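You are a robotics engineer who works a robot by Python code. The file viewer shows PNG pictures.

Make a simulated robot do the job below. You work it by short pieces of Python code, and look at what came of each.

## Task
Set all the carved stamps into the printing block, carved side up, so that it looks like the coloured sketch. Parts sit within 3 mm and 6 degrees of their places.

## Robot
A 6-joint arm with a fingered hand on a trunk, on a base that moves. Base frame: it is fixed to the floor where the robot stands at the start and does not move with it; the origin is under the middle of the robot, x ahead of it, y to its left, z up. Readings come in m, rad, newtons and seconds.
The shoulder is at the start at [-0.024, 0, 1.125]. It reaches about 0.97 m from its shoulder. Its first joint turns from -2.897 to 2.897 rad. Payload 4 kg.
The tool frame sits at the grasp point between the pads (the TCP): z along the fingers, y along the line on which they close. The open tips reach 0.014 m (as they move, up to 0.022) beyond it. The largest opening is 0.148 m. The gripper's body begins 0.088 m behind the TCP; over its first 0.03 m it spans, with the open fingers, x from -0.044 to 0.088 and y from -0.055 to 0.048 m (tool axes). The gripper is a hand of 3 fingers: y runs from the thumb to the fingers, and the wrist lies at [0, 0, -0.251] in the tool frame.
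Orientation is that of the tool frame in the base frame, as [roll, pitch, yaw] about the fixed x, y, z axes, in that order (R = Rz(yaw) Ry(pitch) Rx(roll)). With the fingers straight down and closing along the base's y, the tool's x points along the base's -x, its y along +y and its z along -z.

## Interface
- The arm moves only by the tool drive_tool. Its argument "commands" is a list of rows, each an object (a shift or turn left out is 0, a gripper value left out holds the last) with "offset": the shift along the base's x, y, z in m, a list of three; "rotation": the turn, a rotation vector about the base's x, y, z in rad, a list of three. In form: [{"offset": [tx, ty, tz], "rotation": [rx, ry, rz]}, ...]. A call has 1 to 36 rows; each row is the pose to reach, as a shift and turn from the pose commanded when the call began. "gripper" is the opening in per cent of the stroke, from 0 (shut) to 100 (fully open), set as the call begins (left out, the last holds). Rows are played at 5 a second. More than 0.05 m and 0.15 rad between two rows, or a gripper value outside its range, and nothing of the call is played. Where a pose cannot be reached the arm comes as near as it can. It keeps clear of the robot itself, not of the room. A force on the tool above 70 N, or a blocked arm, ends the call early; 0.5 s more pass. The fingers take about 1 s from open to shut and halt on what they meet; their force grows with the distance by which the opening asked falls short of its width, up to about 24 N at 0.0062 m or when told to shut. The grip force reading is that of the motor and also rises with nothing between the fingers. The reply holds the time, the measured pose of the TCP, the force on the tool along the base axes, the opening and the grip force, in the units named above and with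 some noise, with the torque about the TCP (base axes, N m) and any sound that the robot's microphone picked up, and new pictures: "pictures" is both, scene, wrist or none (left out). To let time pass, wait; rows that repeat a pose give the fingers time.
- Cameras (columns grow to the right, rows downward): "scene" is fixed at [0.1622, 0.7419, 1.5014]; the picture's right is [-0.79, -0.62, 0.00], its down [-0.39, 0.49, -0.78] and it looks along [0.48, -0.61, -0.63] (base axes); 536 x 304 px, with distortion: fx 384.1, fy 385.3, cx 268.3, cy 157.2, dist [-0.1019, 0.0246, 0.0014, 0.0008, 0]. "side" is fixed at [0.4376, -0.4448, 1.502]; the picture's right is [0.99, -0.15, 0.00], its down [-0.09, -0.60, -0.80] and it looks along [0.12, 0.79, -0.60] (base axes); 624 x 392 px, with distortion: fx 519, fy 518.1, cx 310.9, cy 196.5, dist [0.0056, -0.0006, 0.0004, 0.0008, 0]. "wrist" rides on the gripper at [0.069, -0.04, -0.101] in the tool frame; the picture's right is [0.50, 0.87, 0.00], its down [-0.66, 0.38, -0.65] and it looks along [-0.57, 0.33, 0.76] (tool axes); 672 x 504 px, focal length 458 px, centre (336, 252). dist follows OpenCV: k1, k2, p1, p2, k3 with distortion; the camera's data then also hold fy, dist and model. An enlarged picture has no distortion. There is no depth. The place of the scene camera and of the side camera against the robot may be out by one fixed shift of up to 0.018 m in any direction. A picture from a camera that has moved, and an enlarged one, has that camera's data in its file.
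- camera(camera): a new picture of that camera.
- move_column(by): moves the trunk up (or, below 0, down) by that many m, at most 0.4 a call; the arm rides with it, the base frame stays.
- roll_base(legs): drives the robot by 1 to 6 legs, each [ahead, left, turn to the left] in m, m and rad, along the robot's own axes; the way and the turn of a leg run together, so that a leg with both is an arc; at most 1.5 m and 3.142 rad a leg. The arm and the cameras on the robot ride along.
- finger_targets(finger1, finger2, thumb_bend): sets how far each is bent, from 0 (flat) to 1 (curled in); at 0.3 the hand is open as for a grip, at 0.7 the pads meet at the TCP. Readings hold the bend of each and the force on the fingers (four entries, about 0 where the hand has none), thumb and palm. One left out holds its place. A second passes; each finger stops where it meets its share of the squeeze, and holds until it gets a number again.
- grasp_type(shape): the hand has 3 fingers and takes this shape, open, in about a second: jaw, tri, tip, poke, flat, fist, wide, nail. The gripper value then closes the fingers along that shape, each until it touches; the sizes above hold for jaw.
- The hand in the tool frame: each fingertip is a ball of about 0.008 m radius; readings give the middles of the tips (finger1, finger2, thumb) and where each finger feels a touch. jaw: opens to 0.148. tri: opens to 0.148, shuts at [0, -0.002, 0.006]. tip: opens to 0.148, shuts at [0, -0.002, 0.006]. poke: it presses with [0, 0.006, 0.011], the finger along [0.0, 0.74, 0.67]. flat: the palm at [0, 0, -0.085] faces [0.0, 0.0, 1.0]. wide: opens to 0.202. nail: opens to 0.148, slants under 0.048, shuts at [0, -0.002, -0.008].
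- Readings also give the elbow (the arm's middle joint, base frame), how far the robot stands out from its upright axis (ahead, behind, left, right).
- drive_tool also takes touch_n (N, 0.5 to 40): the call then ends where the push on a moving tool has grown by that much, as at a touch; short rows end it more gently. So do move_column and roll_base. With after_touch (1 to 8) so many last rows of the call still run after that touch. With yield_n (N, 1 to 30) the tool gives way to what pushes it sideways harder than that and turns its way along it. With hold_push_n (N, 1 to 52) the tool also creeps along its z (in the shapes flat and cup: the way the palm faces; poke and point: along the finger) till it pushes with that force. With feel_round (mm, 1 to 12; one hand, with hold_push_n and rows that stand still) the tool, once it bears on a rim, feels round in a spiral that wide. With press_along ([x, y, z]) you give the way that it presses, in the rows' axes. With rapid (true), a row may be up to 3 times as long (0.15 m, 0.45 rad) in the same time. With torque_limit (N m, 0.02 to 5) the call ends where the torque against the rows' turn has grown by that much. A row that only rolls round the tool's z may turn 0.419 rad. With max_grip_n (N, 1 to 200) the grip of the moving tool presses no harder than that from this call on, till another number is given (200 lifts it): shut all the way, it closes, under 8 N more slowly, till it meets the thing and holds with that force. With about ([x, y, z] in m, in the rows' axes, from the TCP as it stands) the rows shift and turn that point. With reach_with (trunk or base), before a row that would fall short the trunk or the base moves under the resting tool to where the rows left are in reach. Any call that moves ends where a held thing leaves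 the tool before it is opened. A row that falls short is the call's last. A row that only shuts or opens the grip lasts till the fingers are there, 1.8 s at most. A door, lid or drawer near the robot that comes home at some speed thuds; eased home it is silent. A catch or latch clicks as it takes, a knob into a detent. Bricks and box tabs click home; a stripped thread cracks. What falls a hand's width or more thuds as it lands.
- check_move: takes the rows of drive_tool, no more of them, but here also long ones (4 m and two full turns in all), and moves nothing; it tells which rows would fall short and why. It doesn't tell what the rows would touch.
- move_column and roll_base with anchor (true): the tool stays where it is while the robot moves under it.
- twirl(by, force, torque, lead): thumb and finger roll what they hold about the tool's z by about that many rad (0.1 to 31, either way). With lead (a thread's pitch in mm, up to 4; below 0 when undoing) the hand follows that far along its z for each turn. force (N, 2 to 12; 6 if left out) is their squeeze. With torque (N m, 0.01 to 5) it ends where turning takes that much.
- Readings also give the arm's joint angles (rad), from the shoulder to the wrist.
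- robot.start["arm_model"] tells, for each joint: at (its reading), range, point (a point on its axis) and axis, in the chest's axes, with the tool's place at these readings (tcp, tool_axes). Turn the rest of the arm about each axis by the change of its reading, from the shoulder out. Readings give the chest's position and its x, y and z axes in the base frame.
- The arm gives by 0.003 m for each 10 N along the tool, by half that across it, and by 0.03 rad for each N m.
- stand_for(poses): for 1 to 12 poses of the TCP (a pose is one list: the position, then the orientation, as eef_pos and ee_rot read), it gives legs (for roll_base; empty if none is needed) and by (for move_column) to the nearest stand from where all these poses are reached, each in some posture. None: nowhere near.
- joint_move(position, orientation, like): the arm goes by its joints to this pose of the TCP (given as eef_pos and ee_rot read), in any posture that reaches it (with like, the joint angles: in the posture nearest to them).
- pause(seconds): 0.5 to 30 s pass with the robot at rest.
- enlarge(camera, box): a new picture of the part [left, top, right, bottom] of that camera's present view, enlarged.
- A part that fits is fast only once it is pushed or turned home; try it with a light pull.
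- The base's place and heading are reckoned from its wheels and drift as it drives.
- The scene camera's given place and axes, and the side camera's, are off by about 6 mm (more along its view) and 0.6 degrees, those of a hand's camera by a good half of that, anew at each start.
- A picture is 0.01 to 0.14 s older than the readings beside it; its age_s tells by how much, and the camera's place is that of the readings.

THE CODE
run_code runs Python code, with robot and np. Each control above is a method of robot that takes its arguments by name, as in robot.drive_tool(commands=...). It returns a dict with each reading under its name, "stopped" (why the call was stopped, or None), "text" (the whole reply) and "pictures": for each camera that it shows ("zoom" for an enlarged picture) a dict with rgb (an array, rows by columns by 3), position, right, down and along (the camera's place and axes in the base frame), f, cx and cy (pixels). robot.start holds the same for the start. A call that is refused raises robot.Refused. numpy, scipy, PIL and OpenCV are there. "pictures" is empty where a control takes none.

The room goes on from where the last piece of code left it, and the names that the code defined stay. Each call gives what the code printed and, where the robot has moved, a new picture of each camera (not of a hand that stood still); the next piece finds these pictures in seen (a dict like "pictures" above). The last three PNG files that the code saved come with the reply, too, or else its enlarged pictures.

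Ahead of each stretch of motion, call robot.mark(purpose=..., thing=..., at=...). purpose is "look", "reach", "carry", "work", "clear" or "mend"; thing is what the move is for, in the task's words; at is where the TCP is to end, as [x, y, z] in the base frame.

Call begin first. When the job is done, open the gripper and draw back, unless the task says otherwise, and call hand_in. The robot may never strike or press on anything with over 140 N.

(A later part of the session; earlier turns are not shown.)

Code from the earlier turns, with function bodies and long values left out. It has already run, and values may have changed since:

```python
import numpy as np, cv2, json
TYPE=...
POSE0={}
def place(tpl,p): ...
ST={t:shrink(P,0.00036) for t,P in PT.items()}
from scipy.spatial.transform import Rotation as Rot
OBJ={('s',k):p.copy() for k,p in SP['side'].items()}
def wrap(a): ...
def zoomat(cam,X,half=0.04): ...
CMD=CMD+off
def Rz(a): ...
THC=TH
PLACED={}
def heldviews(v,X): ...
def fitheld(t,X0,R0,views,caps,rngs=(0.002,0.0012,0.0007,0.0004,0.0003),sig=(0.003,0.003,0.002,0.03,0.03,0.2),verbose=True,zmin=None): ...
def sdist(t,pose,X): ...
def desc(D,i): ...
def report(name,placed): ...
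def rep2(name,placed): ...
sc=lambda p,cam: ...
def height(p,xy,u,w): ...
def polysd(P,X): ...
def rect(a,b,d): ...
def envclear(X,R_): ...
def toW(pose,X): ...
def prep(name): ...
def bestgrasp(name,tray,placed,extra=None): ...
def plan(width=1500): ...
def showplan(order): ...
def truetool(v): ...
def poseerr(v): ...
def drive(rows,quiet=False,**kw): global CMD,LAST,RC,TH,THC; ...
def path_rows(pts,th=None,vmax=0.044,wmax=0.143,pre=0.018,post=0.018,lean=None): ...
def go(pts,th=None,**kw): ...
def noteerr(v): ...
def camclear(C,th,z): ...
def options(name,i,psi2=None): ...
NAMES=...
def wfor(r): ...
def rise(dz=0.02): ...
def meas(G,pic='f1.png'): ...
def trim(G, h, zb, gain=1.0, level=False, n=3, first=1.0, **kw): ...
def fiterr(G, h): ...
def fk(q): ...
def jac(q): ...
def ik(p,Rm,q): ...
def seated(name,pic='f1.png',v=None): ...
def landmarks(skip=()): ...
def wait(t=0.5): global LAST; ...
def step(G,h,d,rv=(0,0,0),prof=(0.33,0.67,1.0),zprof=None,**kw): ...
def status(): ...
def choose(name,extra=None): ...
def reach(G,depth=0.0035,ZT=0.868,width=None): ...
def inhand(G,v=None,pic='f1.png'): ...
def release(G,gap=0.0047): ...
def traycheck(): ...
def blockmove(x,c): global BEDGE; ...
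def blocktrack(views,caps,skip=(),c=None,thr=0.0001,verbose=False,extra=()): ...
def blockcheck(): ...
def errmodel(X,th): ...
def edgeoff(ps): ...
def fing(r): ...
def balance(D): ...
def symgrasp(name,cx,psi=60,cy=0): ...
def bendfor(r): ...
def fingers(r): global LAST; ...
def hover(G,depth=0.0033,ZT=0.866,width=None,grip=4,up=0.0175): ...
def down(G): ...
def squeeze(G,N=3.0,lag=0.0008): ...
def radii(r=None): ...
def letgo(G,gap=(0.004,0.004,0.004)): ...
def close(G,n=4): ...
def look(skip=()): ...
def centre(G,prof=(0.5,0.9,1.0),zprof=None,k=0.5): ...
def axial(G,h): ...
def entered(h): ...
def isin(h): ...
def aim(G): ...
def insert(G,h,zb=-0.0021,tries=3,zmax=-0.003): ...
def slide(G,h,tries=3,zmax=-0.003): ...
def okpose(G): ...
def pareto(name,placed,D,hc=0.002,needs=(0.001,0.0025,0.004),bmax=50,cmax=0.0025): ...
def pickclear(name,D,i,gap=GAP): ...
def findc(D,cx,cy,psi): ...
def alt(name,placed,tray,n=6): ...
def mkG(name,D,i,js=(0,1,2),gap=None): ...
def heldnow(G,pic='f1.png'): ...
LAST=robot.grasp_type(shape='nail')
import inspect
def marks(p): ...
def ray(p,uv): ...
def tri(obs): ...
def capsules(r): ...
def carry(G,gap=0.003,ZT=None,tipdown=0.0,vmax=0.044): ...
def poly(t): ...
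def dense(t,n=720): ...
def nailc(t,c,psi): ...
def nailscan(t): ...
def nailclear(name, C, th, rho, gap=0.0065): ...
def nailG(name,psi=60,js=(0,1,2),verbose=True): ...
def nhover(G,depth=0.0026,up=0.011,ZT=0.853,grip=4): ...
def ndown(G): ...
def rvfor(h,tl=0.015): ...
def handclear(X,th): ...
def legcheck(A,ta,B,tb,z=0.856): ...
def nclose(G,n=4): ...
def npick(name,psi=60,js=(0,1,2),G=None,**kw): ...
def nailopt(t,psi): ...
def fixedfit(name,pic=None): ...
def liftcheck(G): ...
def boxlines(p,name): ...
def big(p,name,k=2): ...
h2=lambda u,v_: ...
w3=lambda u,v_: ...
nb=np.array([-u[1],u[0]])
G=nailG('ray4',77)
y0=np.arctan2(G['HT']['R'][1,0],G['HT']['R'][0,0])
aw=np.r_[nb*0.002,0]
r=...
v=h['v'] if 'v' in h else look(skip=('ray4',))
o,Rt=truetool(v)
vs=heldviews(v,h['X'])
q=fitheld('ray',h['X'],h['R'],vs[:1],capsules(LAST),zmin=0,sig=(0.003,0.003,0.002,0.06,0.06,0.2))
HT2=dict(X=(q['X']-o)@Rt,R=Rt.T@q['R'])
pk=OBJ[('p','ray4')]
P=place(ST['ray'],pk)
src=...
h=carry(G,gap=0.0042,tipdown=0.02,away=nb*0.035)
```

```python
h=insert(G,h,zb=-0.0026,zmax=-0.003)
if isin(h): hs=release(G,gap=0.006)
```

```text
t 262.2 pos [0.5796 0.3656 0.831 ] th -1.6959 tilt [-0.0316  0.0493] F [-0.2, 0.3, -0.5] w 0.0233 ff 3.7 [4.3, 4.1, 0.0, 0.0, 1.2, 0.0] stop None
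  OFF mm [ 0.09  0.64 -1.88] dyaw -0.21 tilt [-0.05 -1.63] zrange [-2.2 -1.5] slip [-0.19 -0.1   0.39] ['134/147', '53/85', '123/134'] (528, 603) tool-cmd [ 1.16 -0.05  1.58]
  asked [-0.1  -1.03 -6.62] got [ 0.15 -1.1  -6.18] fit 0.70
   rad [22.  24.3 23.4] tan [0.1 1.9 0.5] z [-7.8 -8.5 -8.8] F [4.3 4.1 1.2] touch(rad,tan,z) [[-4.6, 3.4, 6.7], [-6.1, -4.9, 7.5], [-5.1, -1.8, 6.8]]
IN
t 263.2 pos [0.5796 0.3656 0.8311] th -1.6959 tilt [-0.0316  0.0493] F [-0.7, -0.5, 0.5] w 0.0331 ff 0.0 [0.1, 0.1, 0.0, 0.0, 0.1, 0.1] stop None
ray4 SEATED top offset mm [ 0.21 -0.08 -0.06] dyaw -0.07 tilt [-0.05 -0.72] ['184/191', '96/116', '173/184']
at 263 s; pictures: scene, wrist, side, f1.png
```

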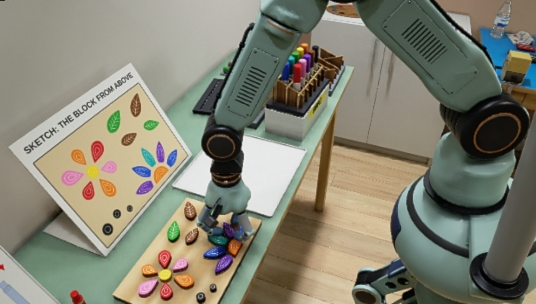

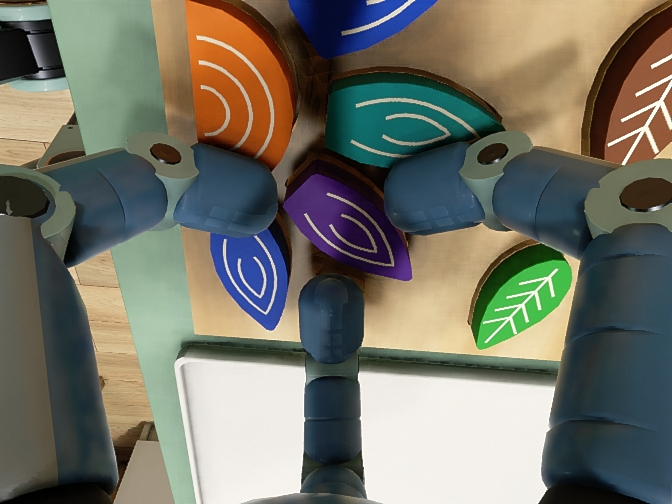

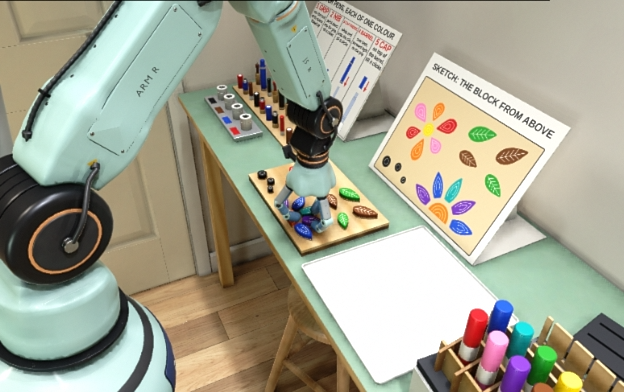

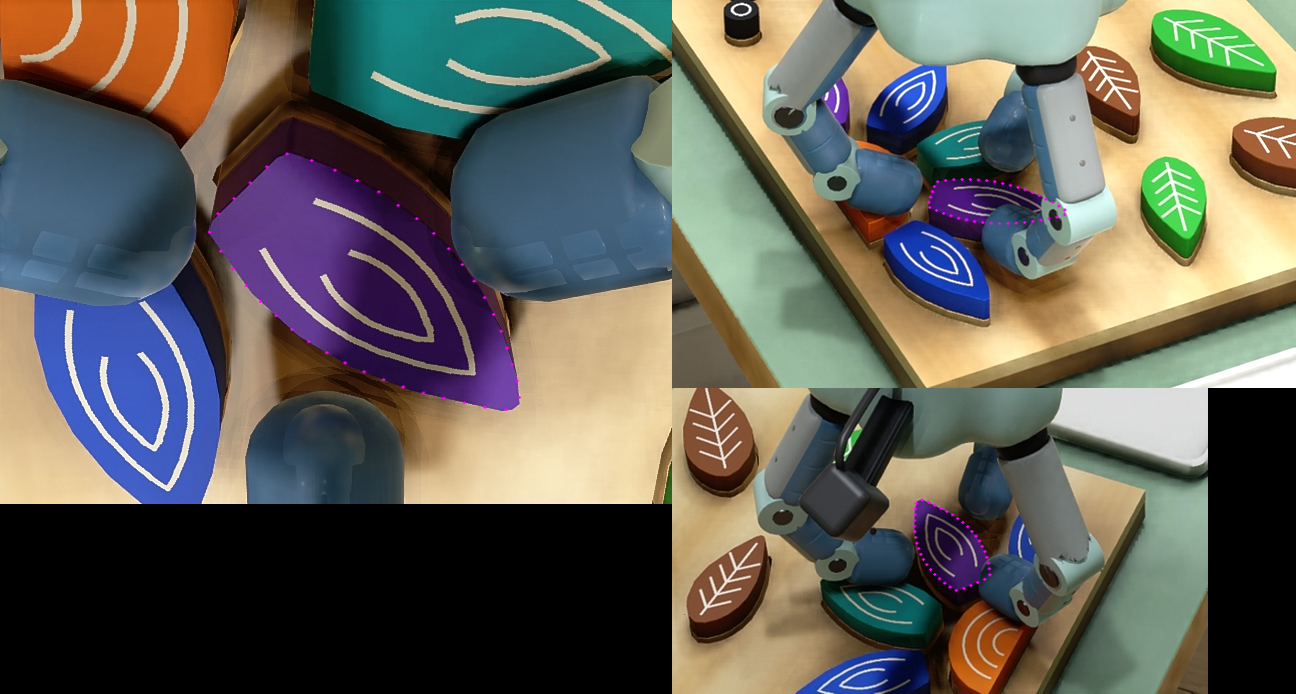

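```python
END=np.array([0.69,0.17,0.93]); robot.mark(purpose='clear',thing='printing block',at=END.tolist())
go([CMD+[0,0,0.035]],quiet=True)
go([CMD+[0.01,-0.02,0.04],END],th=THC,gripper=100)
QF={k:fixedfit(k) for k in sorted(POSE0)}
ps=blockcheck()
big(zoomat('side',np.array([0.6,0.46,0.82]),0.19),'a.png'); big(zoomat('side',np.array([0.87,0.36,0.93]),0.22),'b.png'); big(zoomat('scene',np.array([0.6,0.46,0.82]),0.22),'c.png')
```

```text
t 266.4 pos [0.6879 0.172  0.9327] th -1.6946 tilt [0.0012 0.0049] F [-0.1, 0.2, 0.2] w 0.1468 ff 0.0 [0.1, 0.0, 0.1, 0.0, 0.0, 0.0] stop None
dot_b    top offset mm [ 0.11  0.48 -0.41] dyaw 0.00 tilt [ 0.05 -0.17] ['218/227', '0/0']
dot_m    top offset mm [ 0.2  -0.29  0.06] dyaw 0.00 tilt [-0.69  0.08] ['217/227', '211/219']
dot_s    top offset mm [-0.26  0.11  0.02] dyaw 0.00 tilt [-1.06  0.04] ['215/227', '209/219']
half     top offset mm [-0.39 -0.69  0.15] dyaw 0.30 tilt [-0.94 -1.  ] ['223/247', '173/215']
leafB_b  top offset mm [ 0.27  0.47 -0.2 ] dyaw 0.11 tilt [-0.22  0.1 ] ['95/101', '167/205']
leafB_s  top offset mm [-0.01  0.19 -0.03] dyaw 1.55 tilt [-0.88 -0.19] ['199/214', '212/224']
leafG_b  top offset mm [-0.24 -0.08 -0.16] dyaw -0.75 tilt [-0.4  -0.31] ['201/205', '183/209']
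leafG_s  top offset mm [-0.5   0.09  0.04] dyaw 0.87 tilt [-1.77  0.3 ] ['14/17', '233/237']
petO_b   top offset mm [-0.15 -0.31 -0.1 ] dyaw -0.71 tilt [-0.53 -0.22] ['198/237', '184/222']
petO_s   top offset mm [ 0.3   0.34 -0.08] dyaw 0.06 tilt [-0.54 -0.11] ['197/223', '190/216']
petP_b   top offset mm [-0.07 -0.4  -0.02] dyaw -0.10 tilt [-0.63 -0.29] ['182/225', '180/238']
petP_s   top offset mm [-0.43 -0.19  0.14] dyaw 0.06 tilt [-0.98 -0.79] ['199/212', '186/222']
petR_b   top offset mm [-0.65 -0.03  0.07] dyaw -1.08 tilt [-0.59 -0.8 ] ['207/239', '192/203']
petR_s   top offset mm [-0.43 -0.   -0.05] dyaw 0.03 tilt [-0.33 -0.15] ['214/224', '181/212']
ray1     top offset mm [ 0.47 -0.11 -0.09] dyaw -0.26 tilt [-1.18 -0.16] ['172/181', '216/227']
ray2     top offset mm [-0.08 -0.31 -0.02] dyaw 0.29 tilt [-0.49  0.33] ['178/208', '193/229']
ray3     top offset mm [-0.37 -0.32 -0.18] dyaw -0.54 tilt [-0.01  0.09] ['196/233', '180/242']
ray4     top offset mm [ 0.2   0.08 -0.11] dyaw -0.31 tilt [-0.3  -0.88] ['215/226', '155/207']
ray5     top offset mm [-0.16 -0.16  0.2 ] dyaw 0.20 tilt [-1.19 -1.58] ['210/229', '151/192']
yellow   top offset mm [-0.1   0.02  0.05] dyaw 0.00 tilt [-0.37 -1.45] ['173/211', '163/216']
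  block shift mm [-0.   -0.18] mrad 0.17 inl 4230 6144 updated
at 266 s; pictures: scene, wrist, side, a.png, b.png, c.png
```

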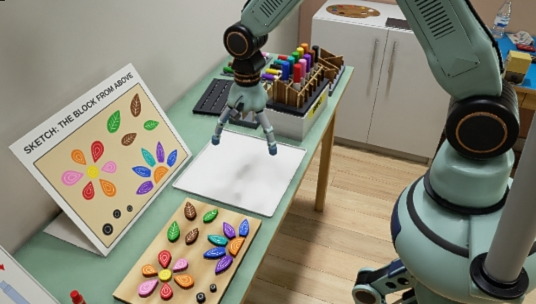

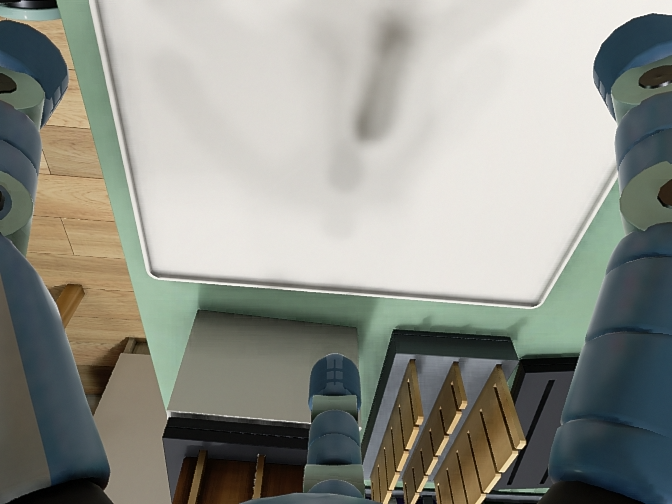

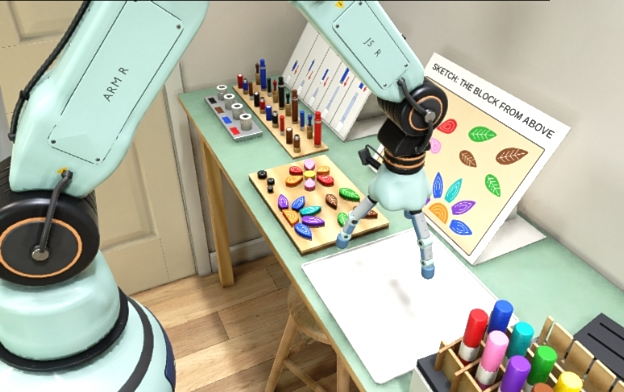

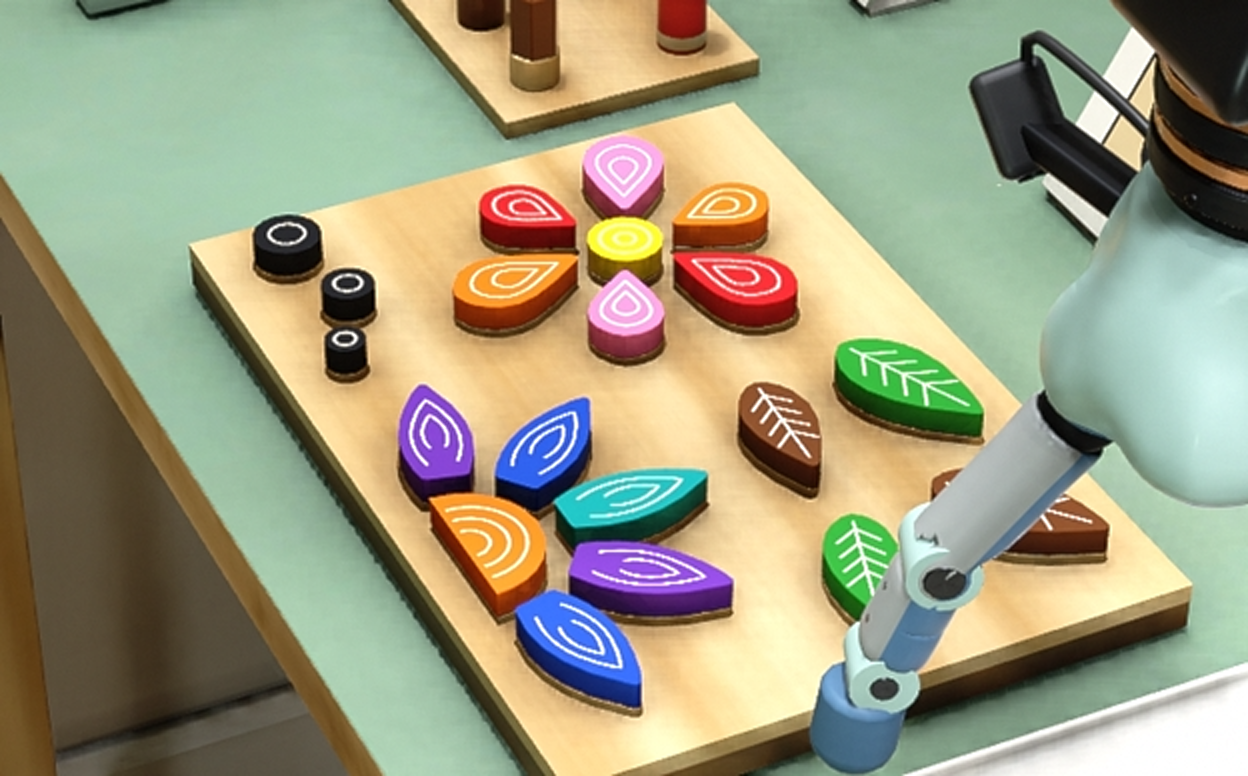

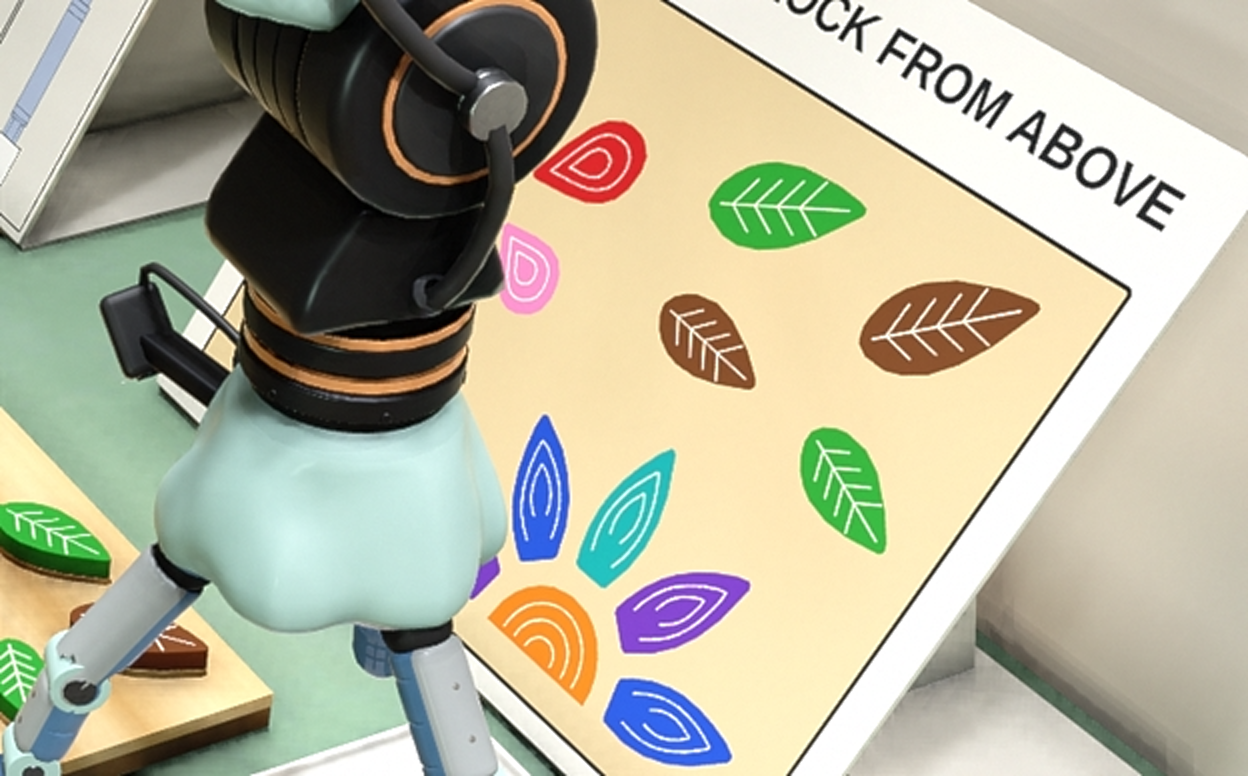

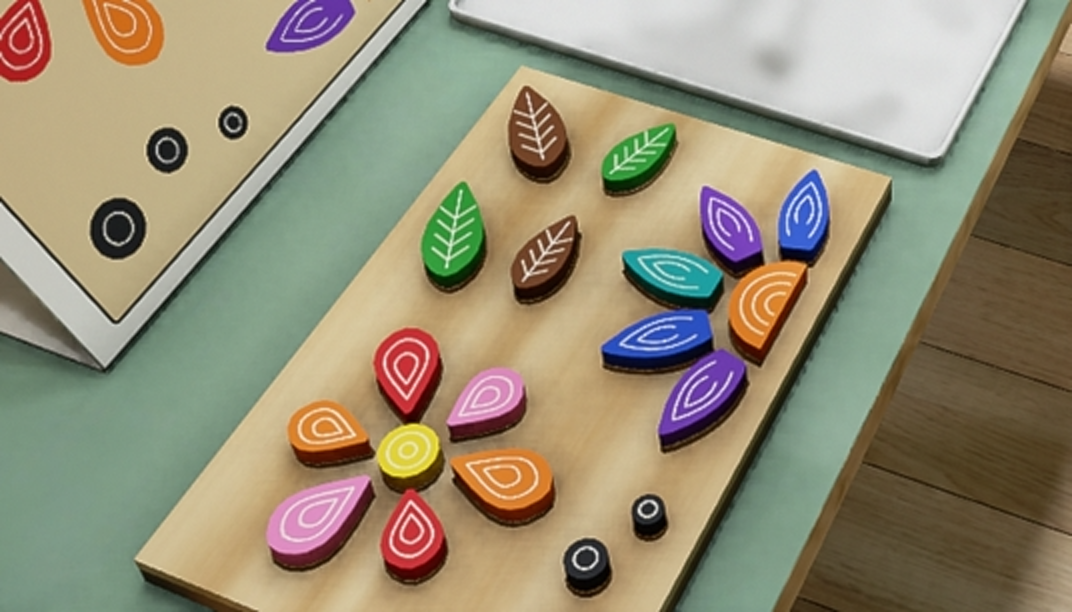

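Request:
hand_in()

```text
Handed in.
```

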